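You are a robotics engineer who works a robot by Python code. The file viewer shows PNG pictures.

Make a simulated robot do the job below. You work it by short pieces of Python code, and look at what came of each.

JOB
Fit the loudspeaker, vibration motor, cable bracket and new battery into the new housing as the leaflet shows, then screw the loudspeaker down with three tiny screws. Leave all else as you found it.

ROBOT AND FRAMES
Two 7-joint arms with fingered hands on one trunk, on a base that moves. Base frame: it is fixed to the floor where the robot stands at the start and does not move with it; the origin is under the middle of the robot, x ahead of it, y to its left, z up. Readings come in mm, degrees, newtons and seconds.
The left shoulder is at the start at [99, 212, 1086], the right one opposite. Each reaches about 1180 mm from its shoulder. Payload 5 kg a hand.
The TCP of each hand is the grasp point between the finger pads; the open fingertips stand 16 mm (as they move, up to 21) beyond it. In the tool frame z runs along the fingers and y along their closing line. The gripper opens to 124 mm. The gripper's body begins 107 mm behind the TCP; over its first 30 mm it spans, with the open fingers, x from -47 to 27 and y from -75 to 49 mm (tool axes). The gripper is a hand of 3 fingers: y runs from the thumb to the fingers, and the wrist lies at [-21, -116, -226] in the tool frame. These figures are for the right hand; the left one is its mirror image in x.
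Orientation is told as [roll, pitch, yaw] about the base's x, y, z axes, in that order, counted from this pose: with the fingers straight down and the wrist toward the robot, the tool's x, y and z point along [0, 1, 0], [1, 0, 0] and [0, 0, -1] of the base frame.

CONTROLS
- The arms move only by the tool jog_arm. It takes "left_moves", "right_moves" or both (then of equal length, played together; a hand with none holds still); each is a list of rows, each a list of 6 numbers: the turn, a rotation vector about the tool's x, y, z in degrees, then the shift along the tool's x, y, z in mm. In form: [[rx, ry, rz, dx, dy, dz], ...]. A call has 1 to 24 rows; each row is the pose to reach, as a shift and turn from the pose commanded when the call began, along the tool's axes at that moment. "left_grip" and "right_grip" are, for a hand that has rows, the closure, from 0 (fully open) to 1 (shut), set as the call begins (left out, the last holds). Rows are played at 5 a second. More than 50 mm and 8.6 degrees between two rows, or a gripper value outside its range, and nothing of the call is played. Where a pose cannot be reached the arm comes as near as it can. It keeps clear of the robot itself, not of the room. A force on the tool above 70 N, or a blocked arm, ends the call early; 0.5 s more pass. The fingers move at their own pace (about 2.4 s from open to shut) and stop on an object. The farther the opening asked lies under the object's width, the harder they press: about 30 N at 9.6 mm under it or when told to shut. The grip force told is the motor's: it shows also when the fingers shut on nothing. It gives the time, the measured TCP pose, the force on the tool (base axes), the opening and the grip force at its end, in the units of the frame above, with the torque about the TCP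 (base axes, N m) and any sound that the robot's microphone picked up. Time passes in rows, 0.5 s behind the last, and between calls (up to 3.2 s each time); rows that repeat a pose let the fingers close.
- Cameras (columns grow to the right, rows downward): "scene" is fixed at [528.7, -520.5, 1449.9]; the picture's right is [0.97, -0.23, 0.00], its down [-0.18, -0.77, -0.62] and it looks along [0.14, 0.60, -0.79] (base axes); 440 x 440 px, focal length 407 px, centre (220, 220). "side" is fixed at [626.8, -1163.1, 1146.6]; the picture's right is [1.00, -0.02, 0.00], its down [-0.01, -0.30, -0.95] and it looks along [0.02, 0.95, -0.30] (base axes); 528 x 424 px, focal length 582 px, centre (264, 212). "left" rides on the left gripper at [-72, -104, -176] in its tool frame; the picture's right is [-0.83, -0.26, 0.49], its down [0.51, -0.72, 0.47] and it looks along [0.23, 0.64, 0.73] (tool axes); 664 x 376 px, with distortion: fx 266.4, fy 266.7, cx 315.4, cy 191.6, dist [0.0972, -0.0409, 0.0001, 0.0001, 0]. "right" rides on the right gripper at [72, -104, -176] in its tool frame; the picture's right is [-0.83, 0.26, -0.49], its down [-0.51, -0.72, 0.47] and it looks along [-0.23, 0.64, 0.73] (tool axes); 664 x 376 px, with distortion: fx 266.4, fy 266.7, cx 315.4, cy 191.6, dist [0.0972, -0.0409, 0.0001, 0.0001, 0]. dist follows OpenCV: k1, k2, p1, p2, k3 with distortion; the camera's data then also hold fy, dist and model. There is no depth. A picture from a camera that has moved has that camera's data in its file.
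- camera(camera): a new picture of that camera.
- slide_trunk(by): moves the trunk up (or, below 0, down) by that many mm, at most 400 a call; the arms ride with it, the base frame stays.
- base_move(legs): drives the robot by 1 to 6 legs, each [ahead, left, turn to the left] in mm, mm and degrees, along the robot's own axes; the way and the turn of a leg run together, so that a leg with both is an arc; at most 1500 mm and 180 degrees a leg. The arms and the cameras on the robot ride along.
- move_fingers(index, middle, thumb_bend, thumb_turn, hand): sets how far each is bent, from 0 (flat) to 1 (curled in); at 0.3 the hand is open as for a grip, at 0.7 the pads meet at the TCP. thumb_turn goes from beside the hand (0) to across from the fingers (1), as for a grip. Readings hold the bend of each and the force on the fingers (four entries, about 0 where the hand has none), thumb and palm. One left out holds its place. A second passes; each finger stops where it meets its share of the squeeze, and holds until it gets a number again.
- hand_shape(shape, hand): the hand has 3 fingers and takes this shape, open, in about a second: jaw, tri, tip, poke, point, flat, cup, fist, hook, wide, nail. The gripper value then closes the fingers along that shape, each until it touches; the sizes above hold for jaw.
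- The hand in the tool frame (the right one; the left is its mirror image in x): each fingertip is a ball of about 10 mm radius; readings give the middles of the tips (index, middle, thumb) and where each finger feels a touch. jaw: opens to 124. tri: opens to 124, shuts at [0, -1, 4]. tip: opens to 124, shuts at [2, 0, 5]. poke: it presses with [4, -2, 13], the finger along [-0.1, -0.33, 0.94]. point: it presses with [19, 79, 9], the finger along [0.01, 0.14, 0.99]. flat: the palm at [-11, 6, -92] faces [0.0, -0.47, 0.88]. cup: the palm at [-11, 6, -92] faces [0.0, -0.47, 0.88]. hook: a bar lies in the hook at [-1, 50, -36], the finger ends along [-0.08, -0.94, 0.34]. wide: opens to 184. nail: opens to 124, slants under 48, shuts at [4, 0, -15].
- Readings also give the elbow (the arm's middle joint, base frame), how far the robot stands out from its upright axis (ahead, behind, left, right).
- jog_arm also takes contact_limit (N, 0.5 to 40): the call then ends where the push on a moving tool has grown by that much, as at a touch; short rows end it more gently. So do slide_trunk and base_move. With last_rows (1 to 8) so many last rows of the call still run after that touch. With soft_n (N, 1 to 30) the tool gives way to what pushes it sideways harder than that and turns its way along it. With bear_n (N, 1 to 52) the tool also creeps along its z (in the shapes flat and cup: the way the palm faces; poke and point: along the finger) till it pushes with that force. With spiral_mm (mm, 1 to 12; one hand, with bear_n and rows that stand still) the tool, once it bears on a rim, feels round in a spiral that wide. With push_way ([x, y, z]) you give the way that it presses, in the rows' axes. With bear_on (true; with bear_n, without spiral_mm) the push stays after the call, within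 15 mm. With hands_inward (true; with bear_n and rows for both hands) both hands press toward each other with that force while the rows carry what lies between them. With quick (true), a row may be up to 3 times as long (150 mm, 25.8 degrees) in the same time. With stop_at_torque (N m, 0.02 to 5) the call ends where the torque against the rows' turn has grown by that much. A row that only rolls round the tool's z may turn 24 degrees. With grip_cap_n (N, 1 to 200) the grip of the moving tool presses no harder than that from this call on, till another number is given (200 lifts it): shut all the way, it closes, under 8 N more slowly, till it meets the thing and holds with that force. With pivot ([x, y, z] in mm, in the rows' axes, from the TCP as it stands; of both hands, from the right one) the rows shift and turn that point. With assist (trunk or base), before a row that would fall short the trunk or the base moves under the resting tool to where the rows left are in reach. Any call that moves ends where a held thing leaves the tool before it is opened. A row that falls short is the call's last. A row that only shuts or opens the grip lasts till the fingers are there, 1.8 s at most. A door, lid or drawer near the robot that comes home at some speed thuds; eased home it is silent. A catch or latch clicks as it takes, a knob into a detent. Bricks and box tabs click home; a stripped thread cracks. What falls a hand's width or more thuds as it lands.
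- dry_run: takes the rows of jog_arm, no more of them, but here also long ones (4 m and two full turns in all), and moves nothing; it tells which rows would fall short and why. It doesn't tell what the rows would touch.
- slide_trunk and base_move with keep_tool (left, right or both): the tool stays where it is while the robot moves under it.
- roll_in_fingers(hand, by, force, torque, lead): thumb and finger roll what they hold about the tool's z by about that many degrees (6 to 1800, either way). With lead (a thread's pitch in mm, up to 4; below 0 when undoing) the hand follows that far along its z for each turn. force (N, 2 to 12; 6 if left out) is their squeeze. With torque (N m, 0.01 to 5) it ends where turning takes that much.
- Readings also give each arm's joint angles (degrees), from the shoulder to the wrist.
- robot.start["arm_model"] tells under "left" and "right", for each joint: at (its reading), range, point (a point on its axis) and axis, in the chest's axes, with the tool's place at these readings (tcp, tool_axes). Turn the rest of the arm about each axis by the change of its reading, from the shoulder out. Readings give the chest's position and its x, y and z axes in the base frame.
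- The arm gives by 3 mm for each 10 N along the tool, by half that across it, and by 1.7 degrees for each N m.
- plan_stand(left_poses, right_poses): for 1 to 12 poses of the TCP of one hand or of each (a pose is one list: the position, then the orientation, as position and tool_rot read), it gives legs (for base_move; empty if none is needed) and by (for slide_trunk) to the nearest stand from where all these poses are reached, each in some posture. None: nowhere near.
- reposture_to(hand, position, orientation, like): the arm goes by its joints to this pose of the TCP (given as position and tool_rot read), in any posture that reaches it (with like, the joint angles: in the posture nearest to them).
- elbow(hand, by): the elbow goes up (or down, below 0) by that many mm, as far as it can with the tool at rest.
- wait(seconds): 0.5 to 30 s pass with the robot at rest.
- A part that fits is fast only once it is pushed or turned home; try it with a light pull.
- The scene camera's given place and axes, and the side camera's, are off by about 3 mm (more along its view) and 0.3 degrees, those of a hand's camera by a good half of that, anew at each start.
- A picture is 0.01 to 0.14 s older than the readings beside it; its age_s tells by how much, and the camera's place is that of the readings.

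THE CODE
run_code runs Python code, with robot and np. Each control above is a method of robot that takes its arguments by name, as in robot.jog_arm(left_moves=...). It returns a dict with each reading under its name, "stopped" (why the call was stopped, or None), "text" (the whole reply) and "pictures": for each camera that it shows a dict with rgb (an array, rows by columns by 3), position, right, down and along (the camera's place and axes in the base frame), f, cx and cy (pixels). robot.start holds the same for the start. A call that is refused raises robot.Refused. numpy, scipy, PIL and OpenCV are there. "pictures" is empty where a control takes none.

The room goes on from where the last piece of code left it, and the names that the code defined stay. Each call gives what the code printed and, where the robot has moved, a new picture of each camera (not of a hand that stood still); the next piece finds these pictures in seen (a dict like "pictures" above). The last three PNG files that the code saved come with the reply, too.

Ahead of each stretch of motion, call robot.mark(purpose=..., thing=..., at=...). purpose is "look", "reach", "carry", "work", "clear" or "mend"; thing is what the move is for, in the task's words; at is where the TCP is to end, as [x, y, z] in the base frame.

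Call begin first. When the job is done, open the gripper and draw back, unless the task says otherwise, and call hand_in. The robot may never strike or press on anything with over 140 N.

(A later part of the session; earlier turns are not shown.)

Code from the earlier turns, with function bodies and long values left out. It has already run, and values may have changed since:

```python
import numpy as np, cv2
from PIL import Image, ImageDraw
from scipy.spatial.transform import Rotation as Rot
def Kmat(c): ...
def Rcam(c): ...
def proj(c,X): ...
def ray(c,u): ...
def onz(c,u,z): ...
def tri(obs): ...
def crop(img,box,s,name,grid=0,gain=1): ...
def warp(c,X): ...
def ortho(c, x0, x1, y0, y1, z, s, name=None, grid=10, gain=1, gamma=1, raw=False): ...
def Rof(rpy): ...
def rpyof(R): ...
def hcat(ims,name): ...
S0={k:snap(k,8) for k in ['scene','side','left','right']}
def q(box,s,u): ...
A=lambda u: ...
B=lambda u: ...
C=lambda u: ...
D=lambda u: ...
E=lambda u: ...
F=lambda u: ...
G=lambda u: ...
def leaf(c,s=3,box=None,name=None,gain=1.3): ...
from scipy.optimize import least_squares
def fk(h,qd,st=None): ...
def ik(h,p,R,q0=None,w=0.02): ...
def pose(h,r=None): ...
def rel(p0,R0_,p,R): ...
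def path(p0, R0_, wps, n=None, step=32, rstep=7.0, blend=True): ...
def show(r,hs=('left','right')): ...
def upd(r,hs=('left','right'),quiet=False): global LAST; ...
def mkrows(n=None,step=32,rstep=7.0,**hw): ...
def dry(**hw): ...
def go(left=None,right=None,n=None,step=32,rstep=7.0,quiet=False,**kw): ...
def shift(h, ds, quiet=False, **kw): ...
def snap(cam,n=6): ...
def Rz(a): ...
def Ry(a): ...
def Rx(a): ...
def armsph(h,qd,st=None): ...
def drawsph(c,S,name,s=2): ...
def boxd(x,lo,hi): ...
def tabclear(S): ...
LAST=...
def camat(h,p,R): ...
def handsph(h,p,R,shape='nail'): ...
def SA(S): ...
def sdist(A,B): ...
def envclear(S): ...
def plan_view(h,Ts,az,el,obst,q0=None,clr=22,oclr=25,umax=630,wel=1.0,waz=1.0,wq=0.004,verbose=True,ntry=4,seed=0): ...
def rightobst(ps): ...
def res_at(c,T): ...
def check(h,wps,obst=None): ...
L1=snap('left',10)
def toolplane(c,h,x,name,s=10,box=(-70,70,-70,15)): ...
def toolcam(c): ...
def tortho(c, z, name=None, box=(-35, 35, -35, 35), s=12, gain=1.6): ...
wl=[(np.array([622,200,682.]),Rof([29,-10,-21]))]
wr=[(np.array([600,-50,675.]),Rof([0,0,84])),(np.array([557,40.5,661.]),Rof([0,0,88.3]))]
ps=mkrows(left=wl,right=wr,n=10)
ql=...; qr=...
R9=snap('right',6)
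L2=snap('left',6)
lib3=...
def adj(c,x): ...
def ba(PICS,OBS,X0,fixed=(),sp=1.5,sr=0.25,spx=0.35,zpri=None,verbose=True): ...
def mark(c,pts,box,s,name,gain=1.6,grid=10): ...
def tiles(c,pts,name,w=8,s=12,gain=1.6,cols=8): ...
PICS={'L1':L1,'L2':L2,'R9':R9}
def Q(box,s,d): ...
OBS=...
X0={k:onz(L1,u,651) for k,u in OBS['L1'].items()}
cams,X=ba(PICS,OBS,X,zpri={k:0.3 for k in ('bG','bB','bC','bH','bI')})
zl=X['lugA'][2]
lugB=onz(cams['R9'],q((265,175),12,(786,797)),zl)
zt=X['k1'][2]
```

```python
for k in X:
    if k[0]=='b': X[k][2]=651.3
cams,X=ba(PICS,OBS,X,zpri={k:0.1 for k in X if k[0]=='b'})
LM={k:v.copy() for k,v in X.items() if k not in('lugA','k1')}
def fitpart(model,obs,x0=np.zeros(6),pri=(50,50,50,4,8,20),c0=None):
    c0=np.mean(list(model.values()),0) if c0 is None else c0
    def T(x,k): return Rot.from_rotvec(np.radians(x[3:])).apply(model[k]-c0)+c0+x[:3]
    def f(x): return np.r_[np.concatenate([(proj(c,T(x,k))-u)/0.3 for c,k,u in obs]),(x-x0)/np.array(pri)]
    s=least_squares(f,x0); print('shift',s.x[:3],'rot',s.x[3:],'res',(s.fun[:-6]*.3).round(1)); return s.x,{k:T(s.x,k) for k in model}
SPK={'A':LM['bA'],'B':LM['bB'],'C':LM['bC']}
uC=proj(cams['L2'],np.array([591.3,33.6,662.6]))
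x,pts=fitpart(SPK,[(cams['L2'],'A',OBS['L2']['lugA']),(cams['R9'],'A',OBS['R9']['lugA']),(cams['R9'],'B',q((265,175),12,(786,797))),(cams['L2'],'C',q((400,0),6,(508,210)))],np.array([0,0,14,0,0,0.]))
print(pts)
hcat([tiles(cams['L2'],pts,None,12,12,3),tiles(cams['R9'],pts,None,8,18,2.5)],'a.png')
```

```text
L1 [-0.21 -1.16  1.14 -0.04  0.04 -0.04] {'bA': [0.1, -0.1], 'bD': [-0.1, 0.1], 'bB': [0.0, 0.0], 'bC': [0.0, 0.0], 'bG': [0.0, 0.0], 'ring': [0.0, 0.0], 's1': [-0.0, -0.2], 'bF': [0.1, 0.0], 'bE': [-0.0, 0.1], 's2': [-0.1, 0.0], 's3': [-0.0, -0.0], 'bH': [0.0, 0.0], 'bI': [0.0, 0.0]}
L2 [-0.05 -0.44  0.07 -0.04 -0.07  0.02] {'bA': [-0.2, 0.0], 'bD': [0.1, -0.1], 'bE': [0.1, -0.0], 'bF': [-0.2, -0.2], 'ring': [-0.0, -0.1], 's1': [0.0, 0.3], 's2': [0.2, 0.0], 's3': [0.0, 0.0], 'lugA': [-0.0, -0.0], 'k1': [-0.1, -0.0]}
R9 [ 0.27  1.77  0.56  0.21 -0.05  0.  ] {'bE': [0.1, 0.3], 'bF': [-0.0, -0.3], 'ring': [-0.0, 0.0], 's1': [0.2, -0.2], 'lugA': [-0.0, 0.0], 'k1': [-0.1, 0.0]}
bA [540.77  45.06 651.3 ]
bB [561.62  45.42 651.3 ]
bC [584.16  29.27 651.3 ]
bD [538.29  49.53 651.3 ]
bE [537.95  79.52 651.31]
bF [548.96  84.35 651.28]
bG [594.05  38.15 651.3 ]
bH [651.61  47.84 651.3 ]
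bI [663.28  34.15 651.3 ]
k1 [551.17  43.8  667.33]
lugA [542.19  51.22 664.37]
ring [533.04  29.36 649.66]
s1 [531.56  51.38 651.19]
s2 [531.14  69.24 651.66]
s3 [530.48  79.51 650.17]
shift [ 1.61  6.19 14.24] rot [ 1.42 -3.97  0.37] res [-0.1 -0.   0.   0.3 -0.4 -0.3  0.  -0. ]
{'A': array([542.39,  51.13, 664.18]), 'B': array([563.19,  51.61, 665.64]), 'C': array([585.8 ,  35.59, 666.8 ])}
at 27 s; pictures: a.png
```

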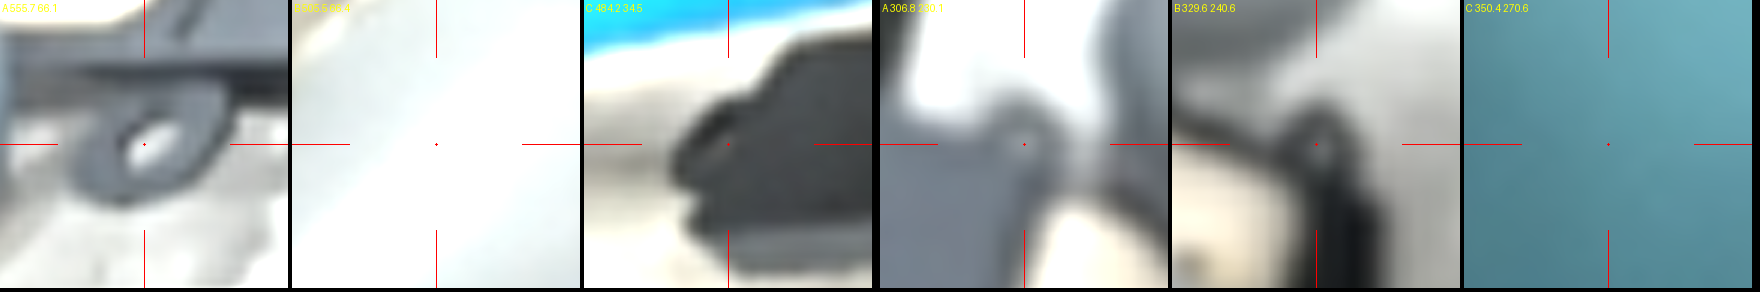

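```python
r=shift('right',[[-1,-3,-2,0,1.6,-0.15],[-1.9,-6.1,-4.5,0,3.2,-0.3]])
Ra=snap('right',6); La=snap('left',6)
print(La['position']-L2['position'])
hcat([crop(La['rgb'],(460,0,664,110),6,None,10,2.2),crop(Ra['rgb'],(265,175,345,285),6,None,10,2)],'a.png')
```

```text
t 27.5 stopped: None
  right [556.6, 35.4, 656.0] [3.1, -0.1, 88.0] F [-1.5, -0.2, -0.4] T [-0.01, 0.03, 0.02] w 9.8 g 4.7 ff [5.2, 0.0, 0.0, 0.1, 5.4, 0.1]
     tips [[5.9, 13.6, -15.0], [-13.0, -2.2, -68.9], [2.9, -18.9, -16.2]] q [51.2, 22.2, -39.4, 106.8, 58.1, -81.2, -40.2]
   > right_touch: [[0.0, 6.0, -7.1], -, [-1.6, -10.6, -5.5]]
   > right joints allow a turn about the tool's z of: [80.0, -170.0]
[ 0.1 -0.1 -0.1]
at 28 s; pictures: scene, right, side, a.png
```

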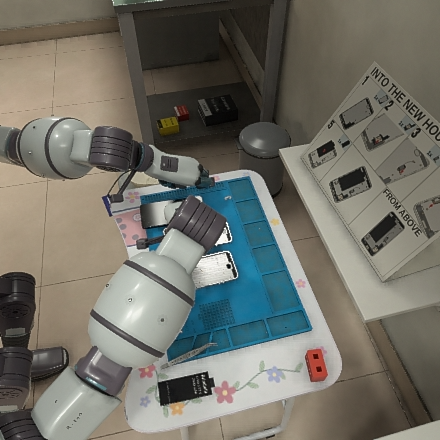

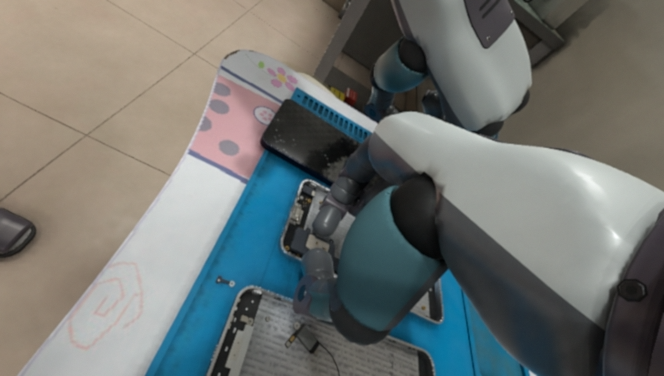

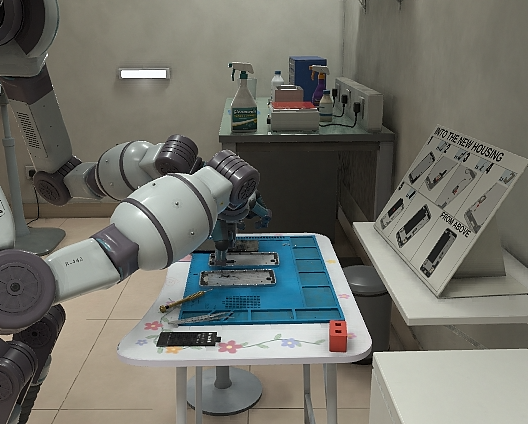

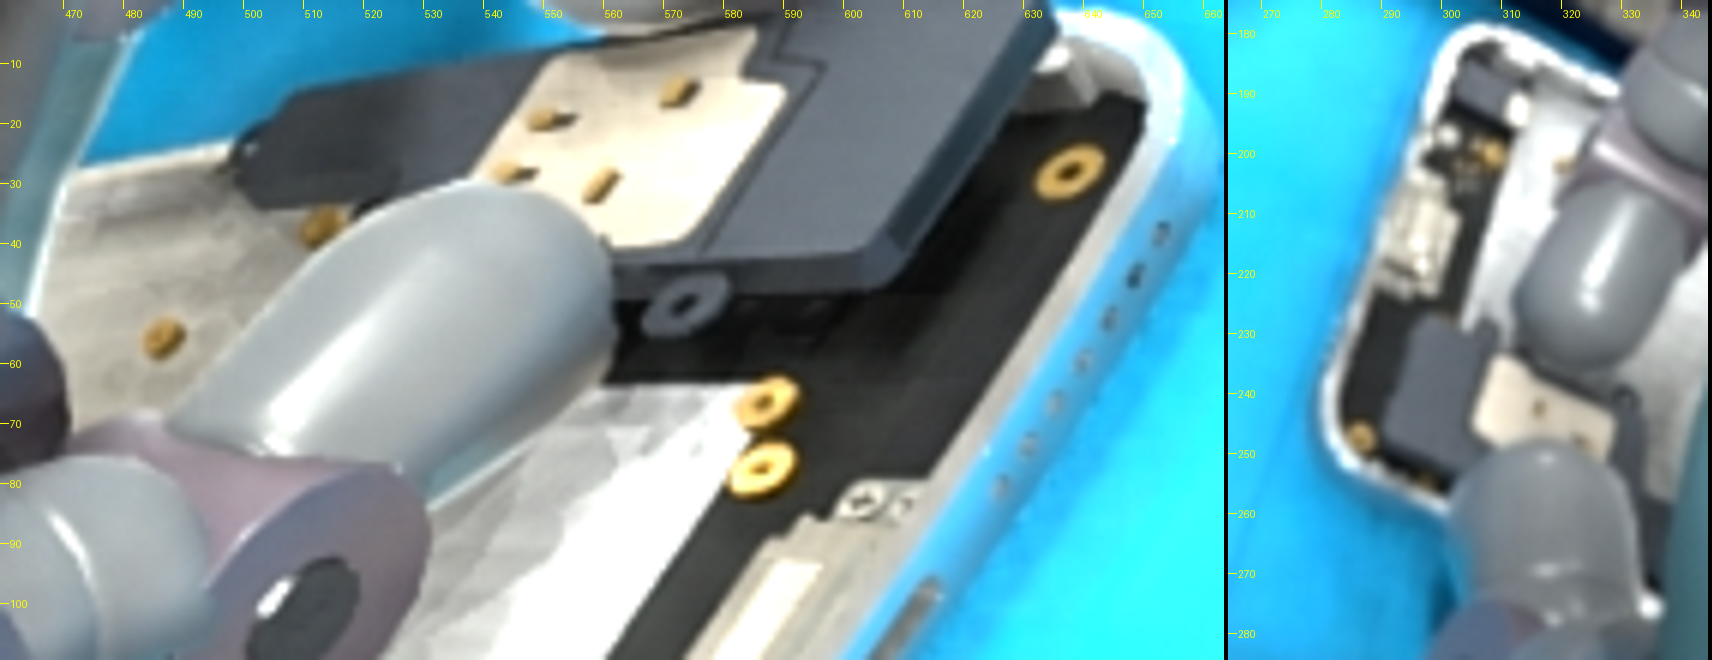

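```python
lib4=r'''
def patch(c,X,w,s=8):
    g=np.arange(-w*s,w*s+1)/s
    G=np.stack(np.broadcast_arrays(X[0]-g[:,None],X[1]-g[None,:],X[2]),-1)
    return warp(c,G)
def track(ref,c,X,w=3.0,sr=4.0,Xc=None,s=8,blur=0):
    X=np.array(X,float); Xc=X if Xc is None else np.array(Xc,float)
    T=patch(ref,X,w,s); I=patch(c,Xc,w+sr,s)
    if blur>0: T=cv2.GaussianBlur(T,(0,0),blur*s)
    m=cv2.matchTemplate(I,T,cv2.TM_CCOEFF_NORMED); i,j=np.unravel_index(np.argmax(m),m.shape); sc_=m[i,j]
    di=dj=0
    if 0<i<m.shape[0]-1: di=.5*(m[i-1,j]-m[i+1,j])/(m[i-1,j]-2*m[i,j]+m[i+1,j])
    if 0<j<m.shape[1]-1: dj=.5*(m[i,j-1]-m[i,j+1])/(m[i,j-1]-2*m[i,j]+m[i,j+1])
    d=np.array([sr-(i+di)/s,sr-(j+dj)/s,0])
    return proj(c,Xc+d),float(sc_),d
def locate(c,obs,LMs,sp=1.5,sr=0.2,spx=0.25,verbose=True):
    ks=list(obs); Xs=np.array([LMs[k] for k in ks]); U=np.array([obs[k] for k in ks])
    def f(x): return np.r_[((proj(adj(c,x),Xs)-U)/spx).ravel(),x[:3]/sp,x[3:]/sr]
    s=least_squares(f,np.zeros(6),loss='soft_l1',f_scale=1.5); d=adj(c,s.x)
    if verbose: print('loc',s.x,{k:(proj(d,LMs[k])-obs[k]).round(1).tolist() for k in ks})
    return d
def autoloc(c,ref,keys,LMs=None,w=3.0,sr=5.0,thr=0.7,verbose=True,blur=0):
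    LMs=LMs or LM; d=c
    for it in range(2):
        obs={}
        for k in keys:
            u,sc_,dd=track(ref,d,LMs[k],w,sr if it==0 else 1.5,blur=blur)
            if sc_>thr: obs[k]=u
        if not obs: print('no landmarks'); return c
        d=locate(c,obs,LMs,verbose=verbose and it==1)
    return d
'''
open('lib4.py','w').write(lib4); exec(lib4)
La_=autoloc(La,cams['L2'],['bA','bD','bE','bF','ring','s1','s2','bG'])
Ra_=autoloc(Ra,cams['R9'],['bE','ring','s1','s2','s3'])
def spkfit(Lc,Rc,guess,ref=(cams['L2'],cams['R9'],pts)):
    obs=[]
    for c,rc,k in ((Lc,ref[0],'A'),(Rc,ref[1],'A'),(Rc,ref[1],'B'),(Lc,ref[0],'C')):
        u,sc_,dd=track(rc,c,ref[2][k],2.6,2.5,Xc=SPK[k]+guess); print(k,round(sc_,2),dd); obs.append((c,k,u))
    return obs
obs=spkfit(La_,Ra_,np.array([0,0,9.]))
hcat([tiles(La_,{'A':obs[0][2],'C':obs[3][2]},None,12,12,3),tiles(Ra_,{'A':obs[1][2],'B':obs[2][2]},None,8,18,2.5)],'a.png')
x,p2=fitpart(SPK,obs,np.array([0,0,9,0,0,0.]))
```

```text
loc [ 0.18 -0.73  0.38 -0.03 -0.04  0.03] {'bA': [0.1, 0.1], 'bD': [-0.1, 0.1], 'bE': [0.0, -0.0], 'bF': [-0.1, 0.0], 'ring': [-0.1, -0.0], 's1': [0.2, -0.1], 's2': [-0.0, -0.0], 'bG': [0.0, -0.0]}
loc [-1.64  1.23  0.55  0.08  0.07  0.09] {'bE': [-0.1, -0.0], 'ring': [0.0, 0.1], 's1': [-0.1, -0.2], 's2': [0.3, 0.2], 's3': [-0.1, -0.1]}
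A 0.71 [-2.4  1.2  0. ]
A 0.94 [1.59 0.3  0.  ]
B 0.78 [1.77 0.42 0.  ]
C 0.75 [-0.49  0.01  0.  ]
shift [-0.07 -0.26  8.32] rot [14.11 -7.92  0.2 ] res [-1.7 -0.4 -3.1  0.8 -1.9 -0.4 -0.2 -0.1]
at 28 s; pictures: a.png
```

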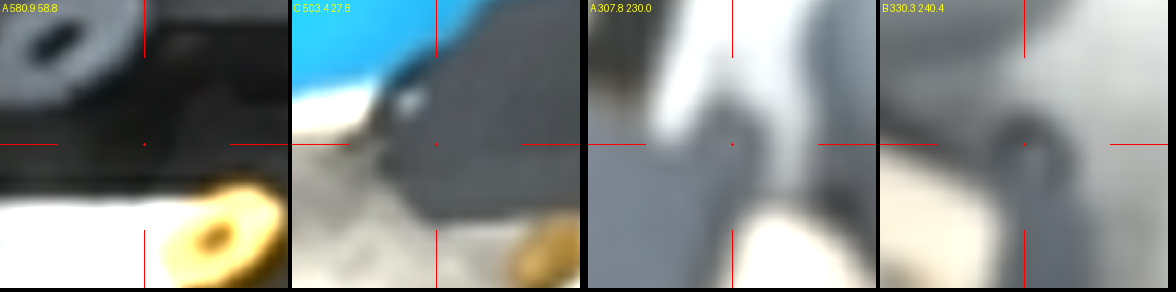

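```python
obs=[(La_,'A',np.array([573.5,50.2])),(Ra_,'A',np.array([307.1,230.2])),(Ra_,'B',np.array([330.3,240.6])),(La_,'C',np.array([501.3,24.2]))]
x,p2=fitpart(SPK,obs,np.array([0,0,9,0,0,0.])); print({k:p2[k]-SPK[k] for k in p2})
hcat([tiles(La_,p2,None,12,12,3),tiles(Ra_,p2,None,8,18,2.5)],'a.png')
hcat([ortho(La_,525,595,15,60,z,13,None,10,2.2) for z in (p2['A'][2],p2['A'][2]+2.5)],'b.png')
```

```text
shift [ 0.72 -1.24 10.83] rot [ 3.31 -0.34 -0.03] res [ 0.1  0.   0.3 -0.1 -0.2  0.1 -0.  -0. ]
{'A': array([ 0.72, -1.24, 11.  ]), 'B': array([ 0.72, -1.25, 11.15]), 'C': array([ 0.72, -1.24, 10.35])}
at 28 s; pictures: a.png, b.png
```

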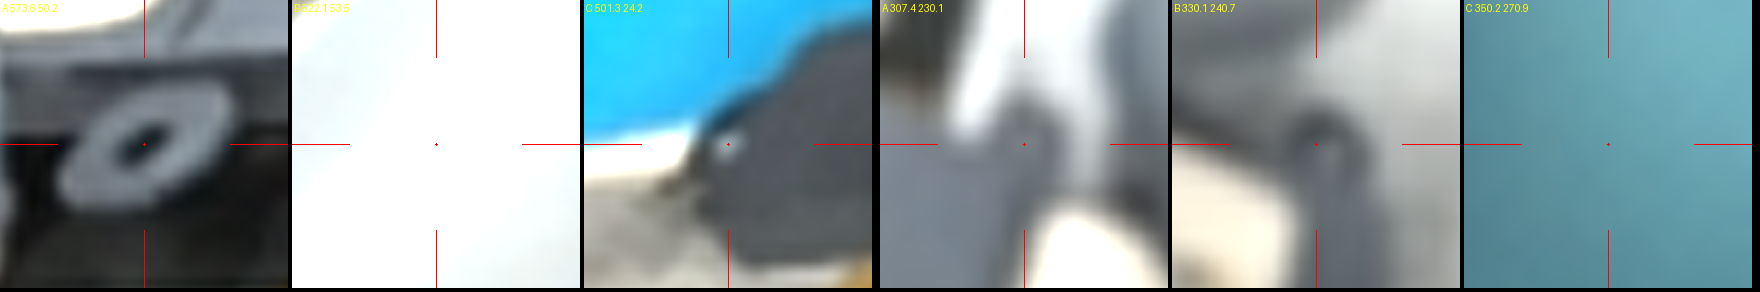

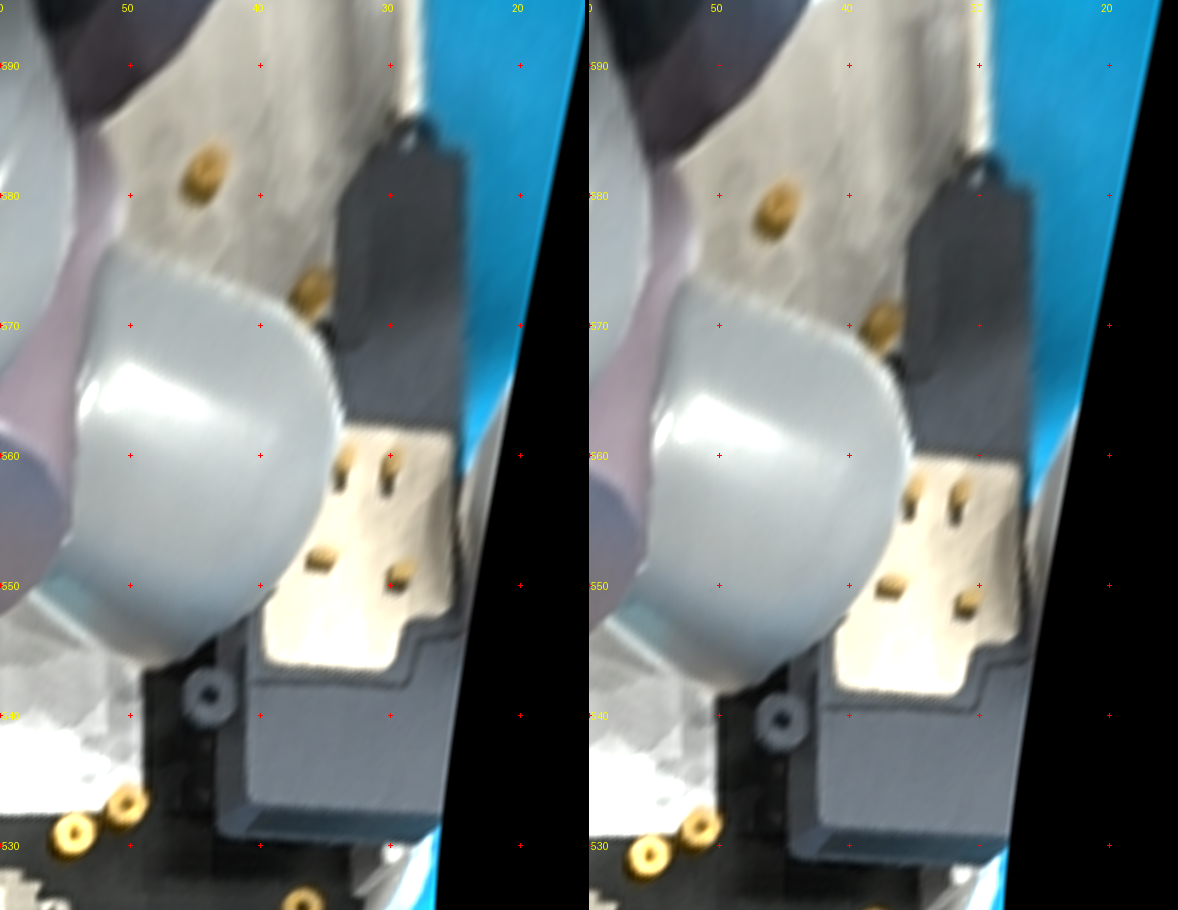

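```python
r=shift('right',[[-0.7,1.4,-1]]+[[-0.7,1.4,-1-i] for i in range(1,8)],contact_limit=1.5)
Rb=snap('right',6); Lb=snap('left',6)
Lb_=autoloc(Lb,cams['L2'],['bD','bE','bF','s1','s2','bG'])
Rb_=autoloc(Rb,Ra_,['bE','ring','s1','s2','s3'])
hcat([crop(Lb['rgb'],(460,0,664,110),6,None,10,2.2),crop(Rb['rgb'],(265,175,345,285),6,None,10,2)],'a.png')
```

```text
t 29.5 stopped: stopped in row 8 (right hand): the force on the tool changed by as much as was asked; the commanded pose now lies on the row's line, as far along as the tool got
  right [555.7, 35.7, 650.6] [3.1, -0.1, 88.0] F [0.6, 0.6, 0.5] T [-0.01, -0.01, 0.0] w 10.1 g 5.4 ff [5.1, 0.1, 0.0, 0.1, 5.6, 0.0]
     tips [[5.9, 13.6, -15.0], [-13.0, -2.2, -68.9], [2.9, -18.9, -16.2]] q [51.0, 22.1, -39.6, 106.4, 57.8, -80.7, -40.4]
   > right_touch: [[-0.1, 6.0, -6.7], -, [-1.0, -11.6, -4.7]]
   > right joints allow a turn about the tool's z of: [80.0, -170.0]
   > stopped in row 8 (right hand): the force on the tool changed by as much as was asked; the commanded pose now lies on the row's line, as far along as the tool got
loc [ 0.06 -0.71  0.47 -0.01 -0.05  0.04] {'bD': [-0.1, 0.1], 'bE': [0.0, -0.1], 'bF': [-0.0, -0.0], 's1': [0.1, -0.1], 's2': [0.0, 0.0], 'bG': [-0.0, 0.0]}
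loc [ 0.37  1.25  0.65  0.04 -0.03  0.16] {'bE': [-0.2, 0.1], 'ring': [0.2, 0.1], 's1': [0.2, -0.0], 's2': [-1.0, -0.6], 's3': [0.1, 0.2]}
at 30 s; pictures: scene, right, side, a.png
```

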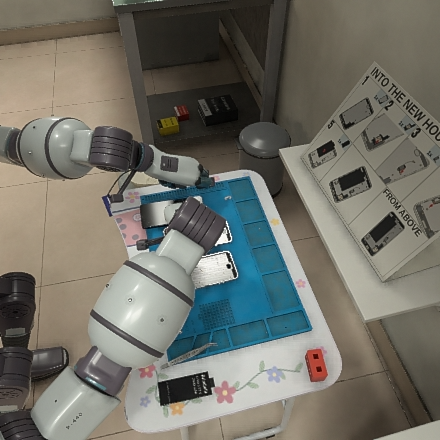

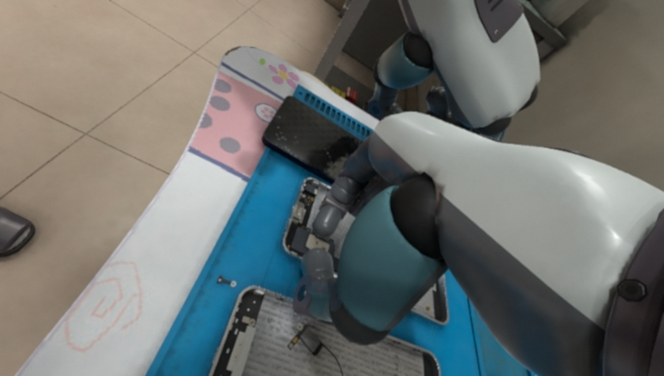

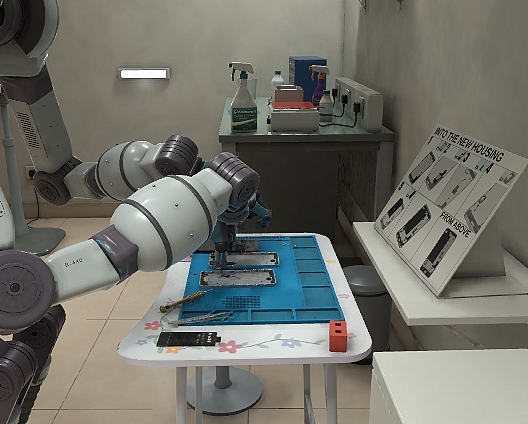

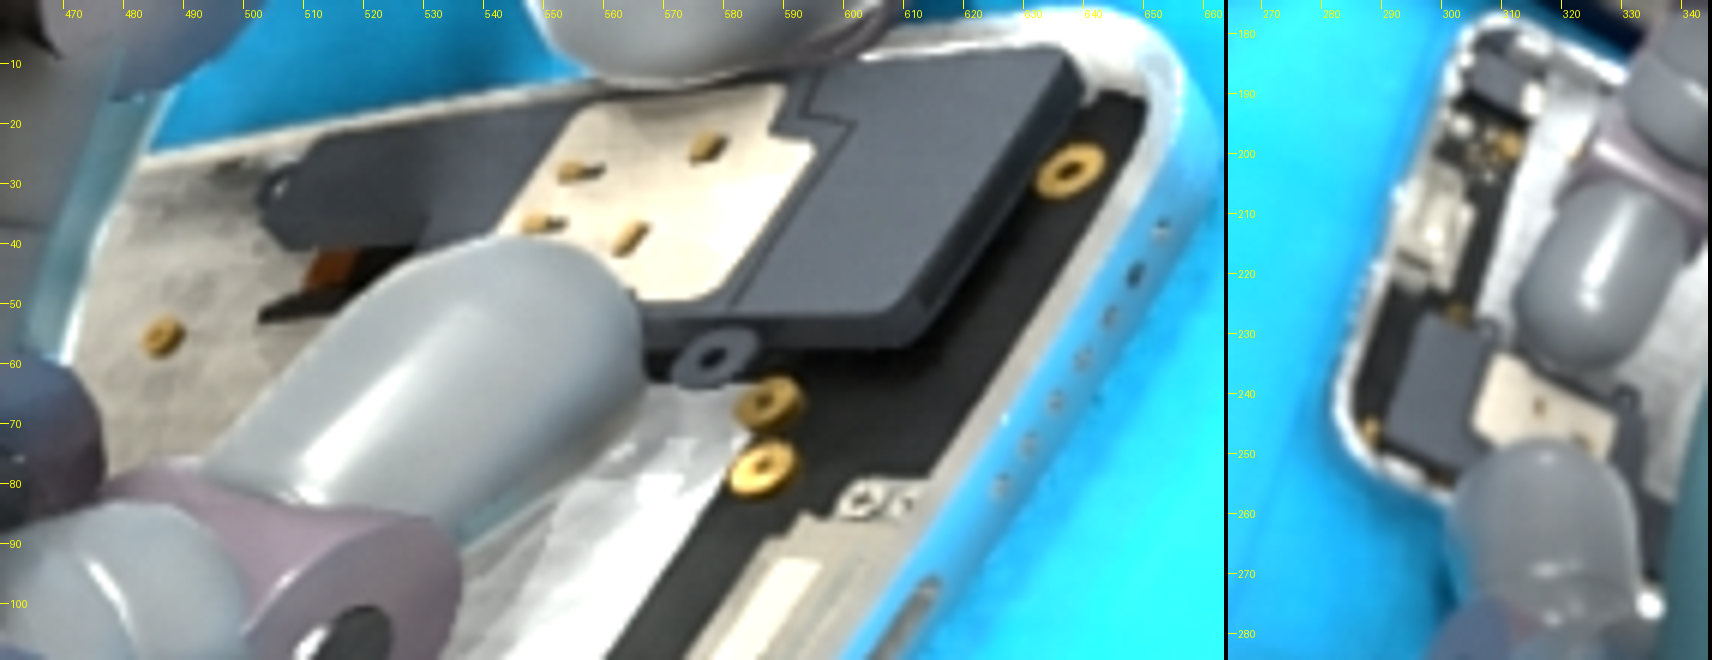

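```python
obs=[(Lb_,'A',q((460,0),6,(712,357))),(Rb_,'A',np.array([307.3,229.7])),(Rb_,'B',np.array([330.3,240.5])),(Lb_,'C',q((460,0),6,(283,187)))]
x,p2=fitpart(SPK,obs,np.array([0,0,6,0,0,0.])); print({k:p2[k]-SPK[k] for k in p2})
hcat([tiles(Lb_,p2,None,12,12,3),tiles(Rb_,p2,None,8,18,2.5)],'a.png')
```

```text
shift [ 0.29 -0.12  6.16] rot [ 3.78 -0.27 -0.54] res [ 0.   0.   0.2 -0.  -0.2  0.  -0.  -0. ]
{'A': array([0.34, 0.07, 6.4 ]), 'B': array([ 0.34, -0.13,  6.52]), 'C': array([ 0.19, -0.31,  5.55])}
at 30 s; pictures: a.png
```

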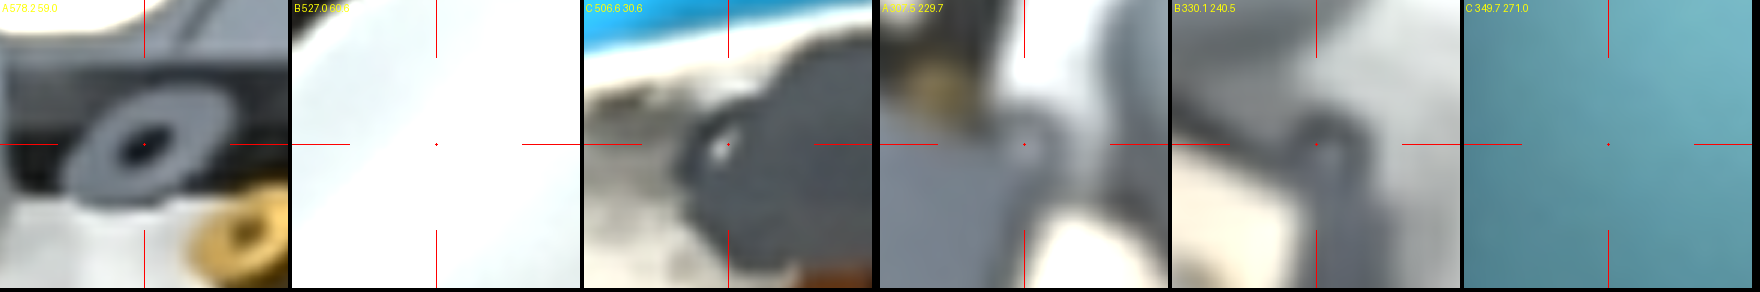

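```python
r=shift('right',[[0,0,0],[0,0,0],[0,0,0.5]],right_grip=0.81)
Lc=snap('left',6)
Lc_=autoloc(Lc,cams['L2'],['bD','bE','bF','s1','s2','bG'])
mark(Lc_,{k:SPK[k]+[0,0,.5] for k in SPK},(460,0,664,110),8,'a.png',2.2)
```

```text
t 31.3 stopped: None
  right [554.8, 36.0, 652.1] [3.1, -0.1, 88.0] F [-0.1, 0.8, -0.1] T [0.0, 0.0, -0.01] w 24.1 g 0.1 ff [0.0, 0.0, 0.1, 0.1, 0.0, 0.0]
     tips [[4.7, 21.6, -14.6], [-13.8, -4.3, -56.4], [3.1, -22.8, -17.0]] q [51.1, 22.1, -39.6, 106.5, 57.9, -80.8, -40.4]
   > right joints allow a turn about the tool's z of: [80.0, -170.0]
loc [-0.01 -0.76  0.46  0.   -0.04  0.03] {'bD': [-0.1, 0.1], 'bE': [-0.0, -0.0], 'bF': [-0.1, -0.1], 's1': [0.1, -0.1], 's2': [0.1, 0.0], 'bG': [-0.0, 0.0]}
at 31 s; pictures: scene, right, side, a.png
```

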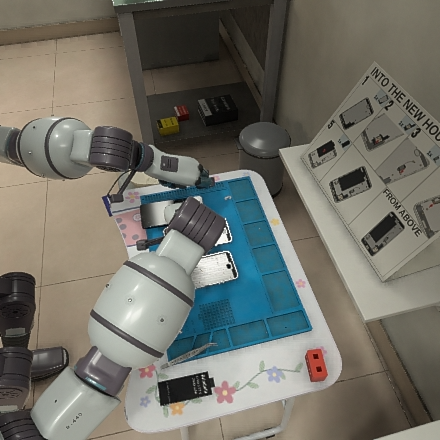

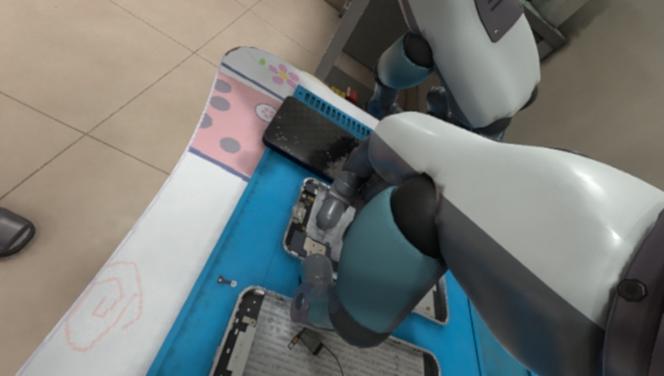

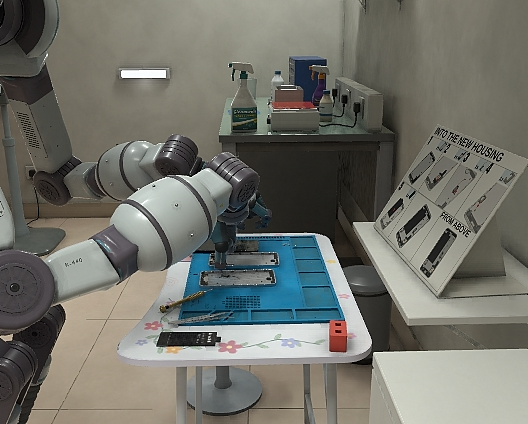

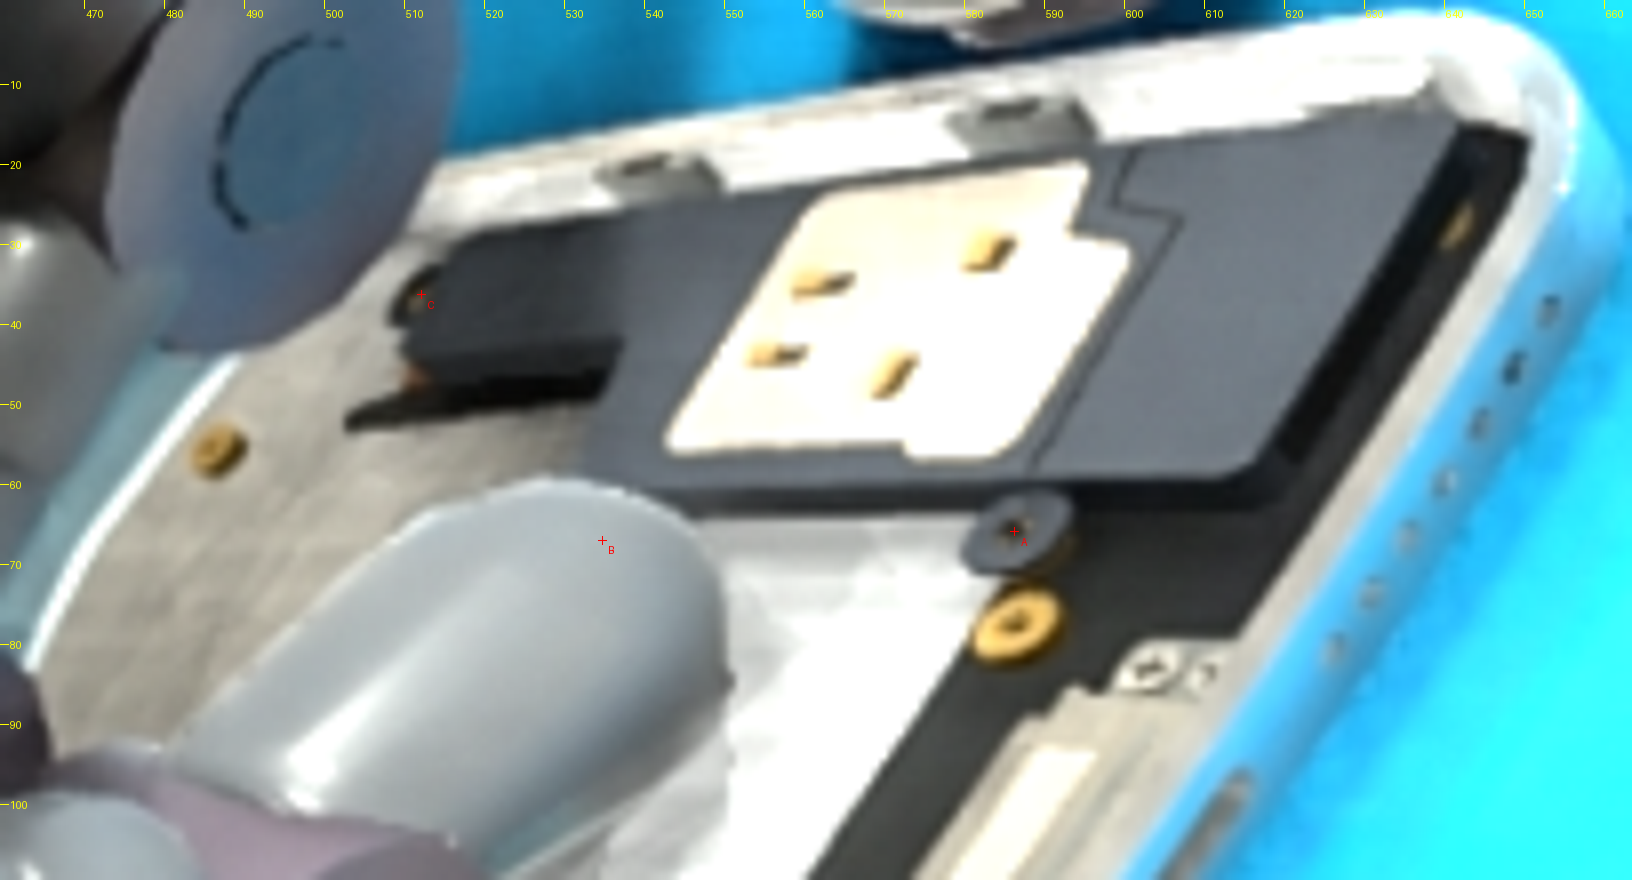

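```python
robot.mark(purpose='work',thing='loudspeaker',at=[556,15.5,653])
r=shift('right',[[0,-5,5,-3,-1,0],[0.5,-14,7,-7,-2,0],[1,-20,4.5,-10,-3,0]])
r=upd(robot.jog_arm(right_moves=[[0,0,0,0,0,0]]*7,bear_n=10),('right',))
Ld=snap('left',6)
Ld_=autoloc(Ld,cams['L2'],['bD','bE','bF','s1','s2','bG'])
mark(Ld_,{k:SPK[k]+[0,0,.5] for k in SPK},(460,0,664,110),8,'a.png',2.2)
```

```text
t 32.4 stopped: None
  right [556.1, 16.1, 656.2] [-0.3, 10.1, 87.6] F [-0.3, 0.3, 0.3] T [-0.02, 0.02, -0.01] w 24.1 g 0.0 ff [0.1, 0.0, 0.0, 0.1, 0.0, 0.1]
     tips [[4.7, 21.6, -14.6], [-13.8, -4.3, -56.4], [3.1, -22.8, -17.0]] q [53.9, 23.0, -43.7, 109.2, 49.9, -86.4, -35.4]
   > right joints allow a turn about the tool's z of: [80.0, -140.0]
t 34.4 stopped: None
  right [556.3, 15.0, 652.0] [-0.3, 9.4, 87.6] F [-0.9, -0.7, 14.0] T [0.33, 0.07, 0.0] w 23.3 g 0.1 ff [13.4, 0.1, 0.1, 0.0, 0.0, 0.1]
     tips [[5.1, 21.0, -14.9], [-13.8, -4.3, -56.4], [3.1, -22.8, -17.0]] q [53.6, 23.1, -43.5, 108.7, 50.3, -85.4, -36.2]
   > left_mean force: [0.09, 0.09, -0.19]
   > right_mean force: [0.32, 0.78, 8.53]
   > right_touch: [[9.3, 25.4, -5.9], -, -]
   > right joints allow a turn about the tool's z of: [90.0, -130.0]
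loc [ 0.08 -0.48  0.48 -0.04 -0.02  0.03] {'bD': [-0.2, 0.1], 'bE': [-0.1, -0.0], 'bF': [0.0, -0.0], 's1': [0.1, -0.1], 's2': [0.1, 0.0]}
at 34 s; pictures: scene, right, side, a.png
```

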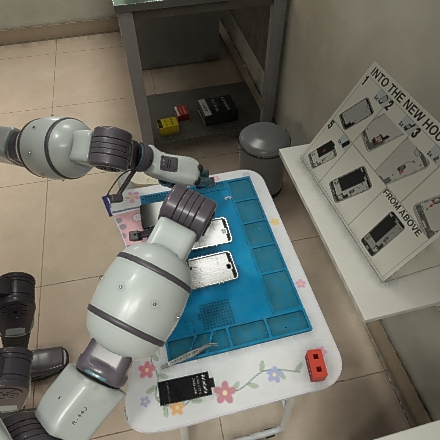

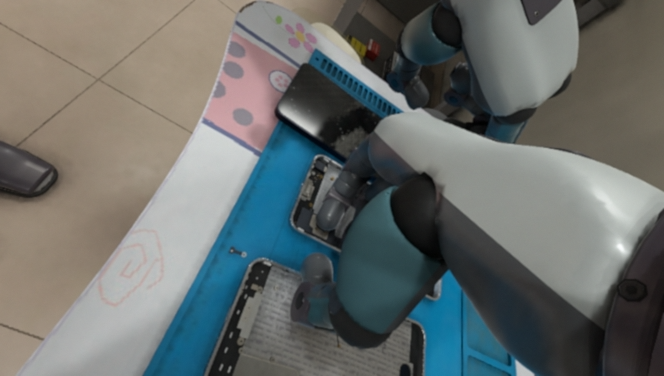

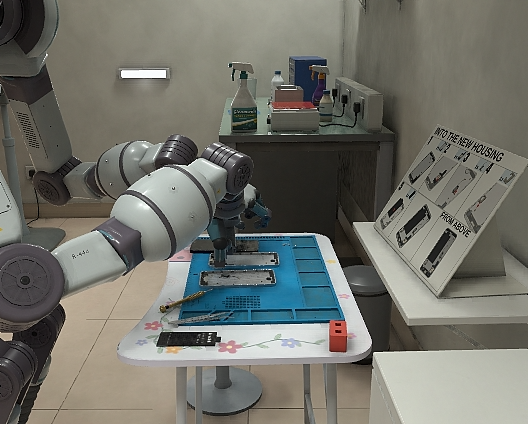

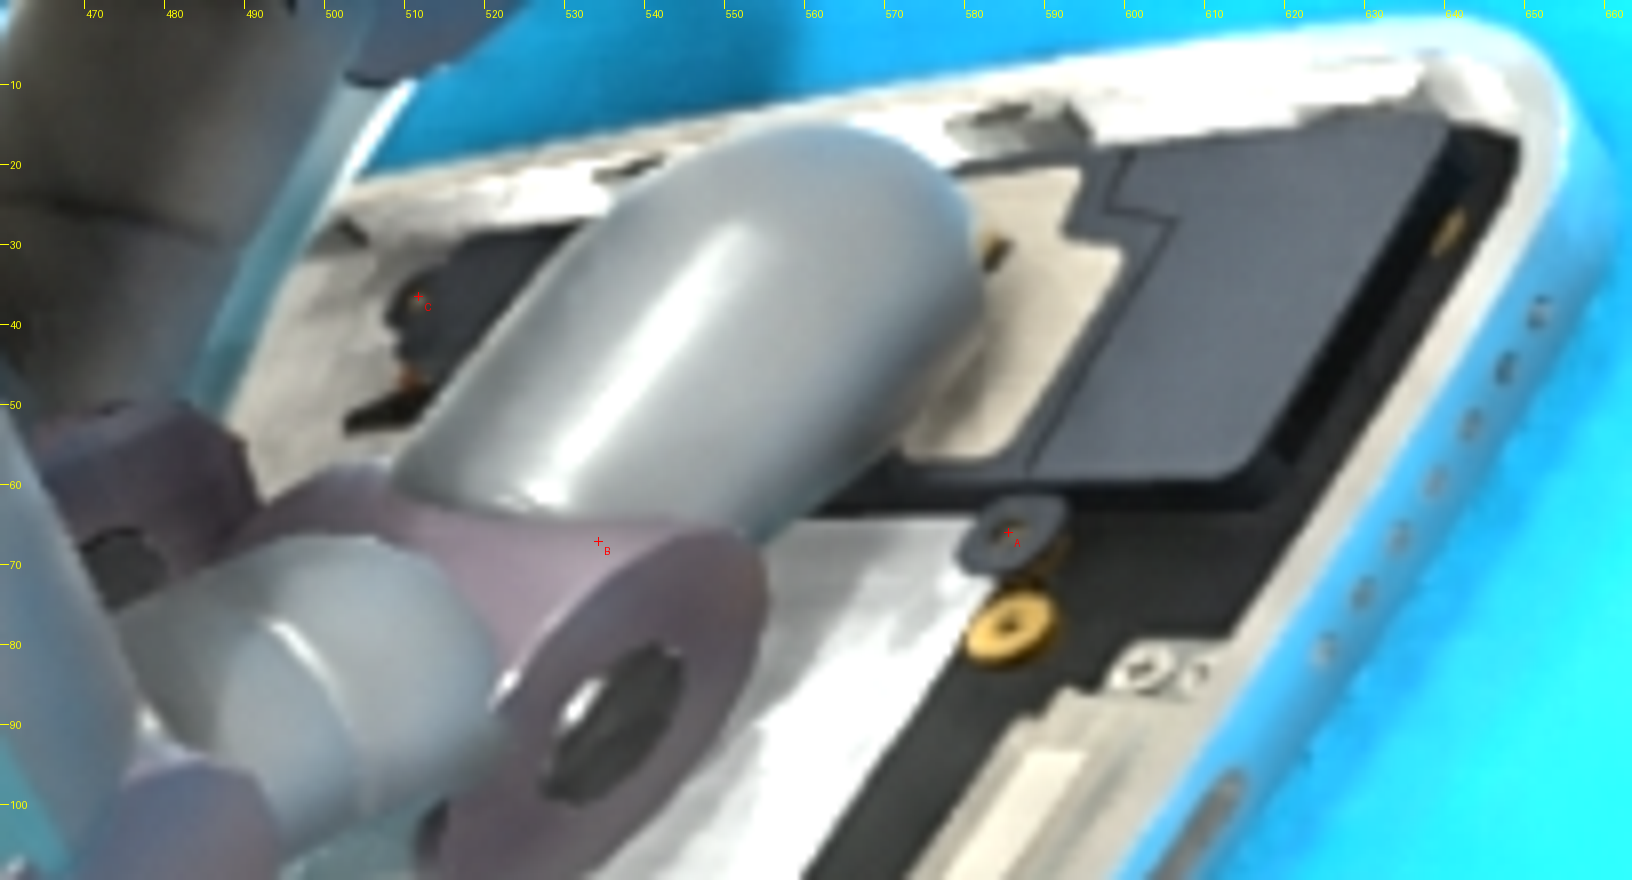

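```python
robot.mark(purpose='reach',thing='vibration motor',at=[564,-22,668])
r=go(right=[([558,8,672],Rof([0,5,82])),([565,-23,675],Rof([0,0,64]))],n=6,right_grip=0.85)
Rc=snap('right',8); Le=snap('left',8)
hcat([ortho(c,540,605,-55,0,651,10,None,10,1.5) for c in (cams['R9'],Rb_,Rc)],'a.png')
hcat([leaf(c,7,(285,175,385,295),None,1.6) for c in (L1,S0['right'])],'b.png')
Le_=autoloc(Le,cams['L2'],['bD','bE','bF','s1','s2','bG'])
ortho(Le_,520,690,15,110,651.5,7,'c.png',10,1.7)
```

```text
t 36.3 stopped: None
  right [565.0, -23.7, 672.0] [-0.1, 0.7, 63.7] F [-0.4, -0.2, 0.0] T [0.03, 0.0, 0.0] w 18.1 g 0.1 ff [0.0, 0.0, 0.1, 0.0, 0.0, 0.0]
     tips [[4.6, 19.3, -14.5], [-13.8, -4.3, -56.4], [2.9, -20.3, -15.9]] q [43.7, 26.6, -33.0, 116.7, 43.9, -76.3, -20.3]
   > right joints allow a turn about the tool's z of: [130.0, -200.0]
loc [-0.04 -0.59  0.63 -0.   -0.01  0.02] {'bD': [-0.1, 0.1], 'bE': [-0.0, -0.0], 'bF': [-0.1, -0.0], 's1': [0.1, -0.1], 's2': [0.1, 0.0], 'bG': [0.0, 0.0]}
at 36 s; pictures: scene, right, side, a.png, b.png, c.png
```

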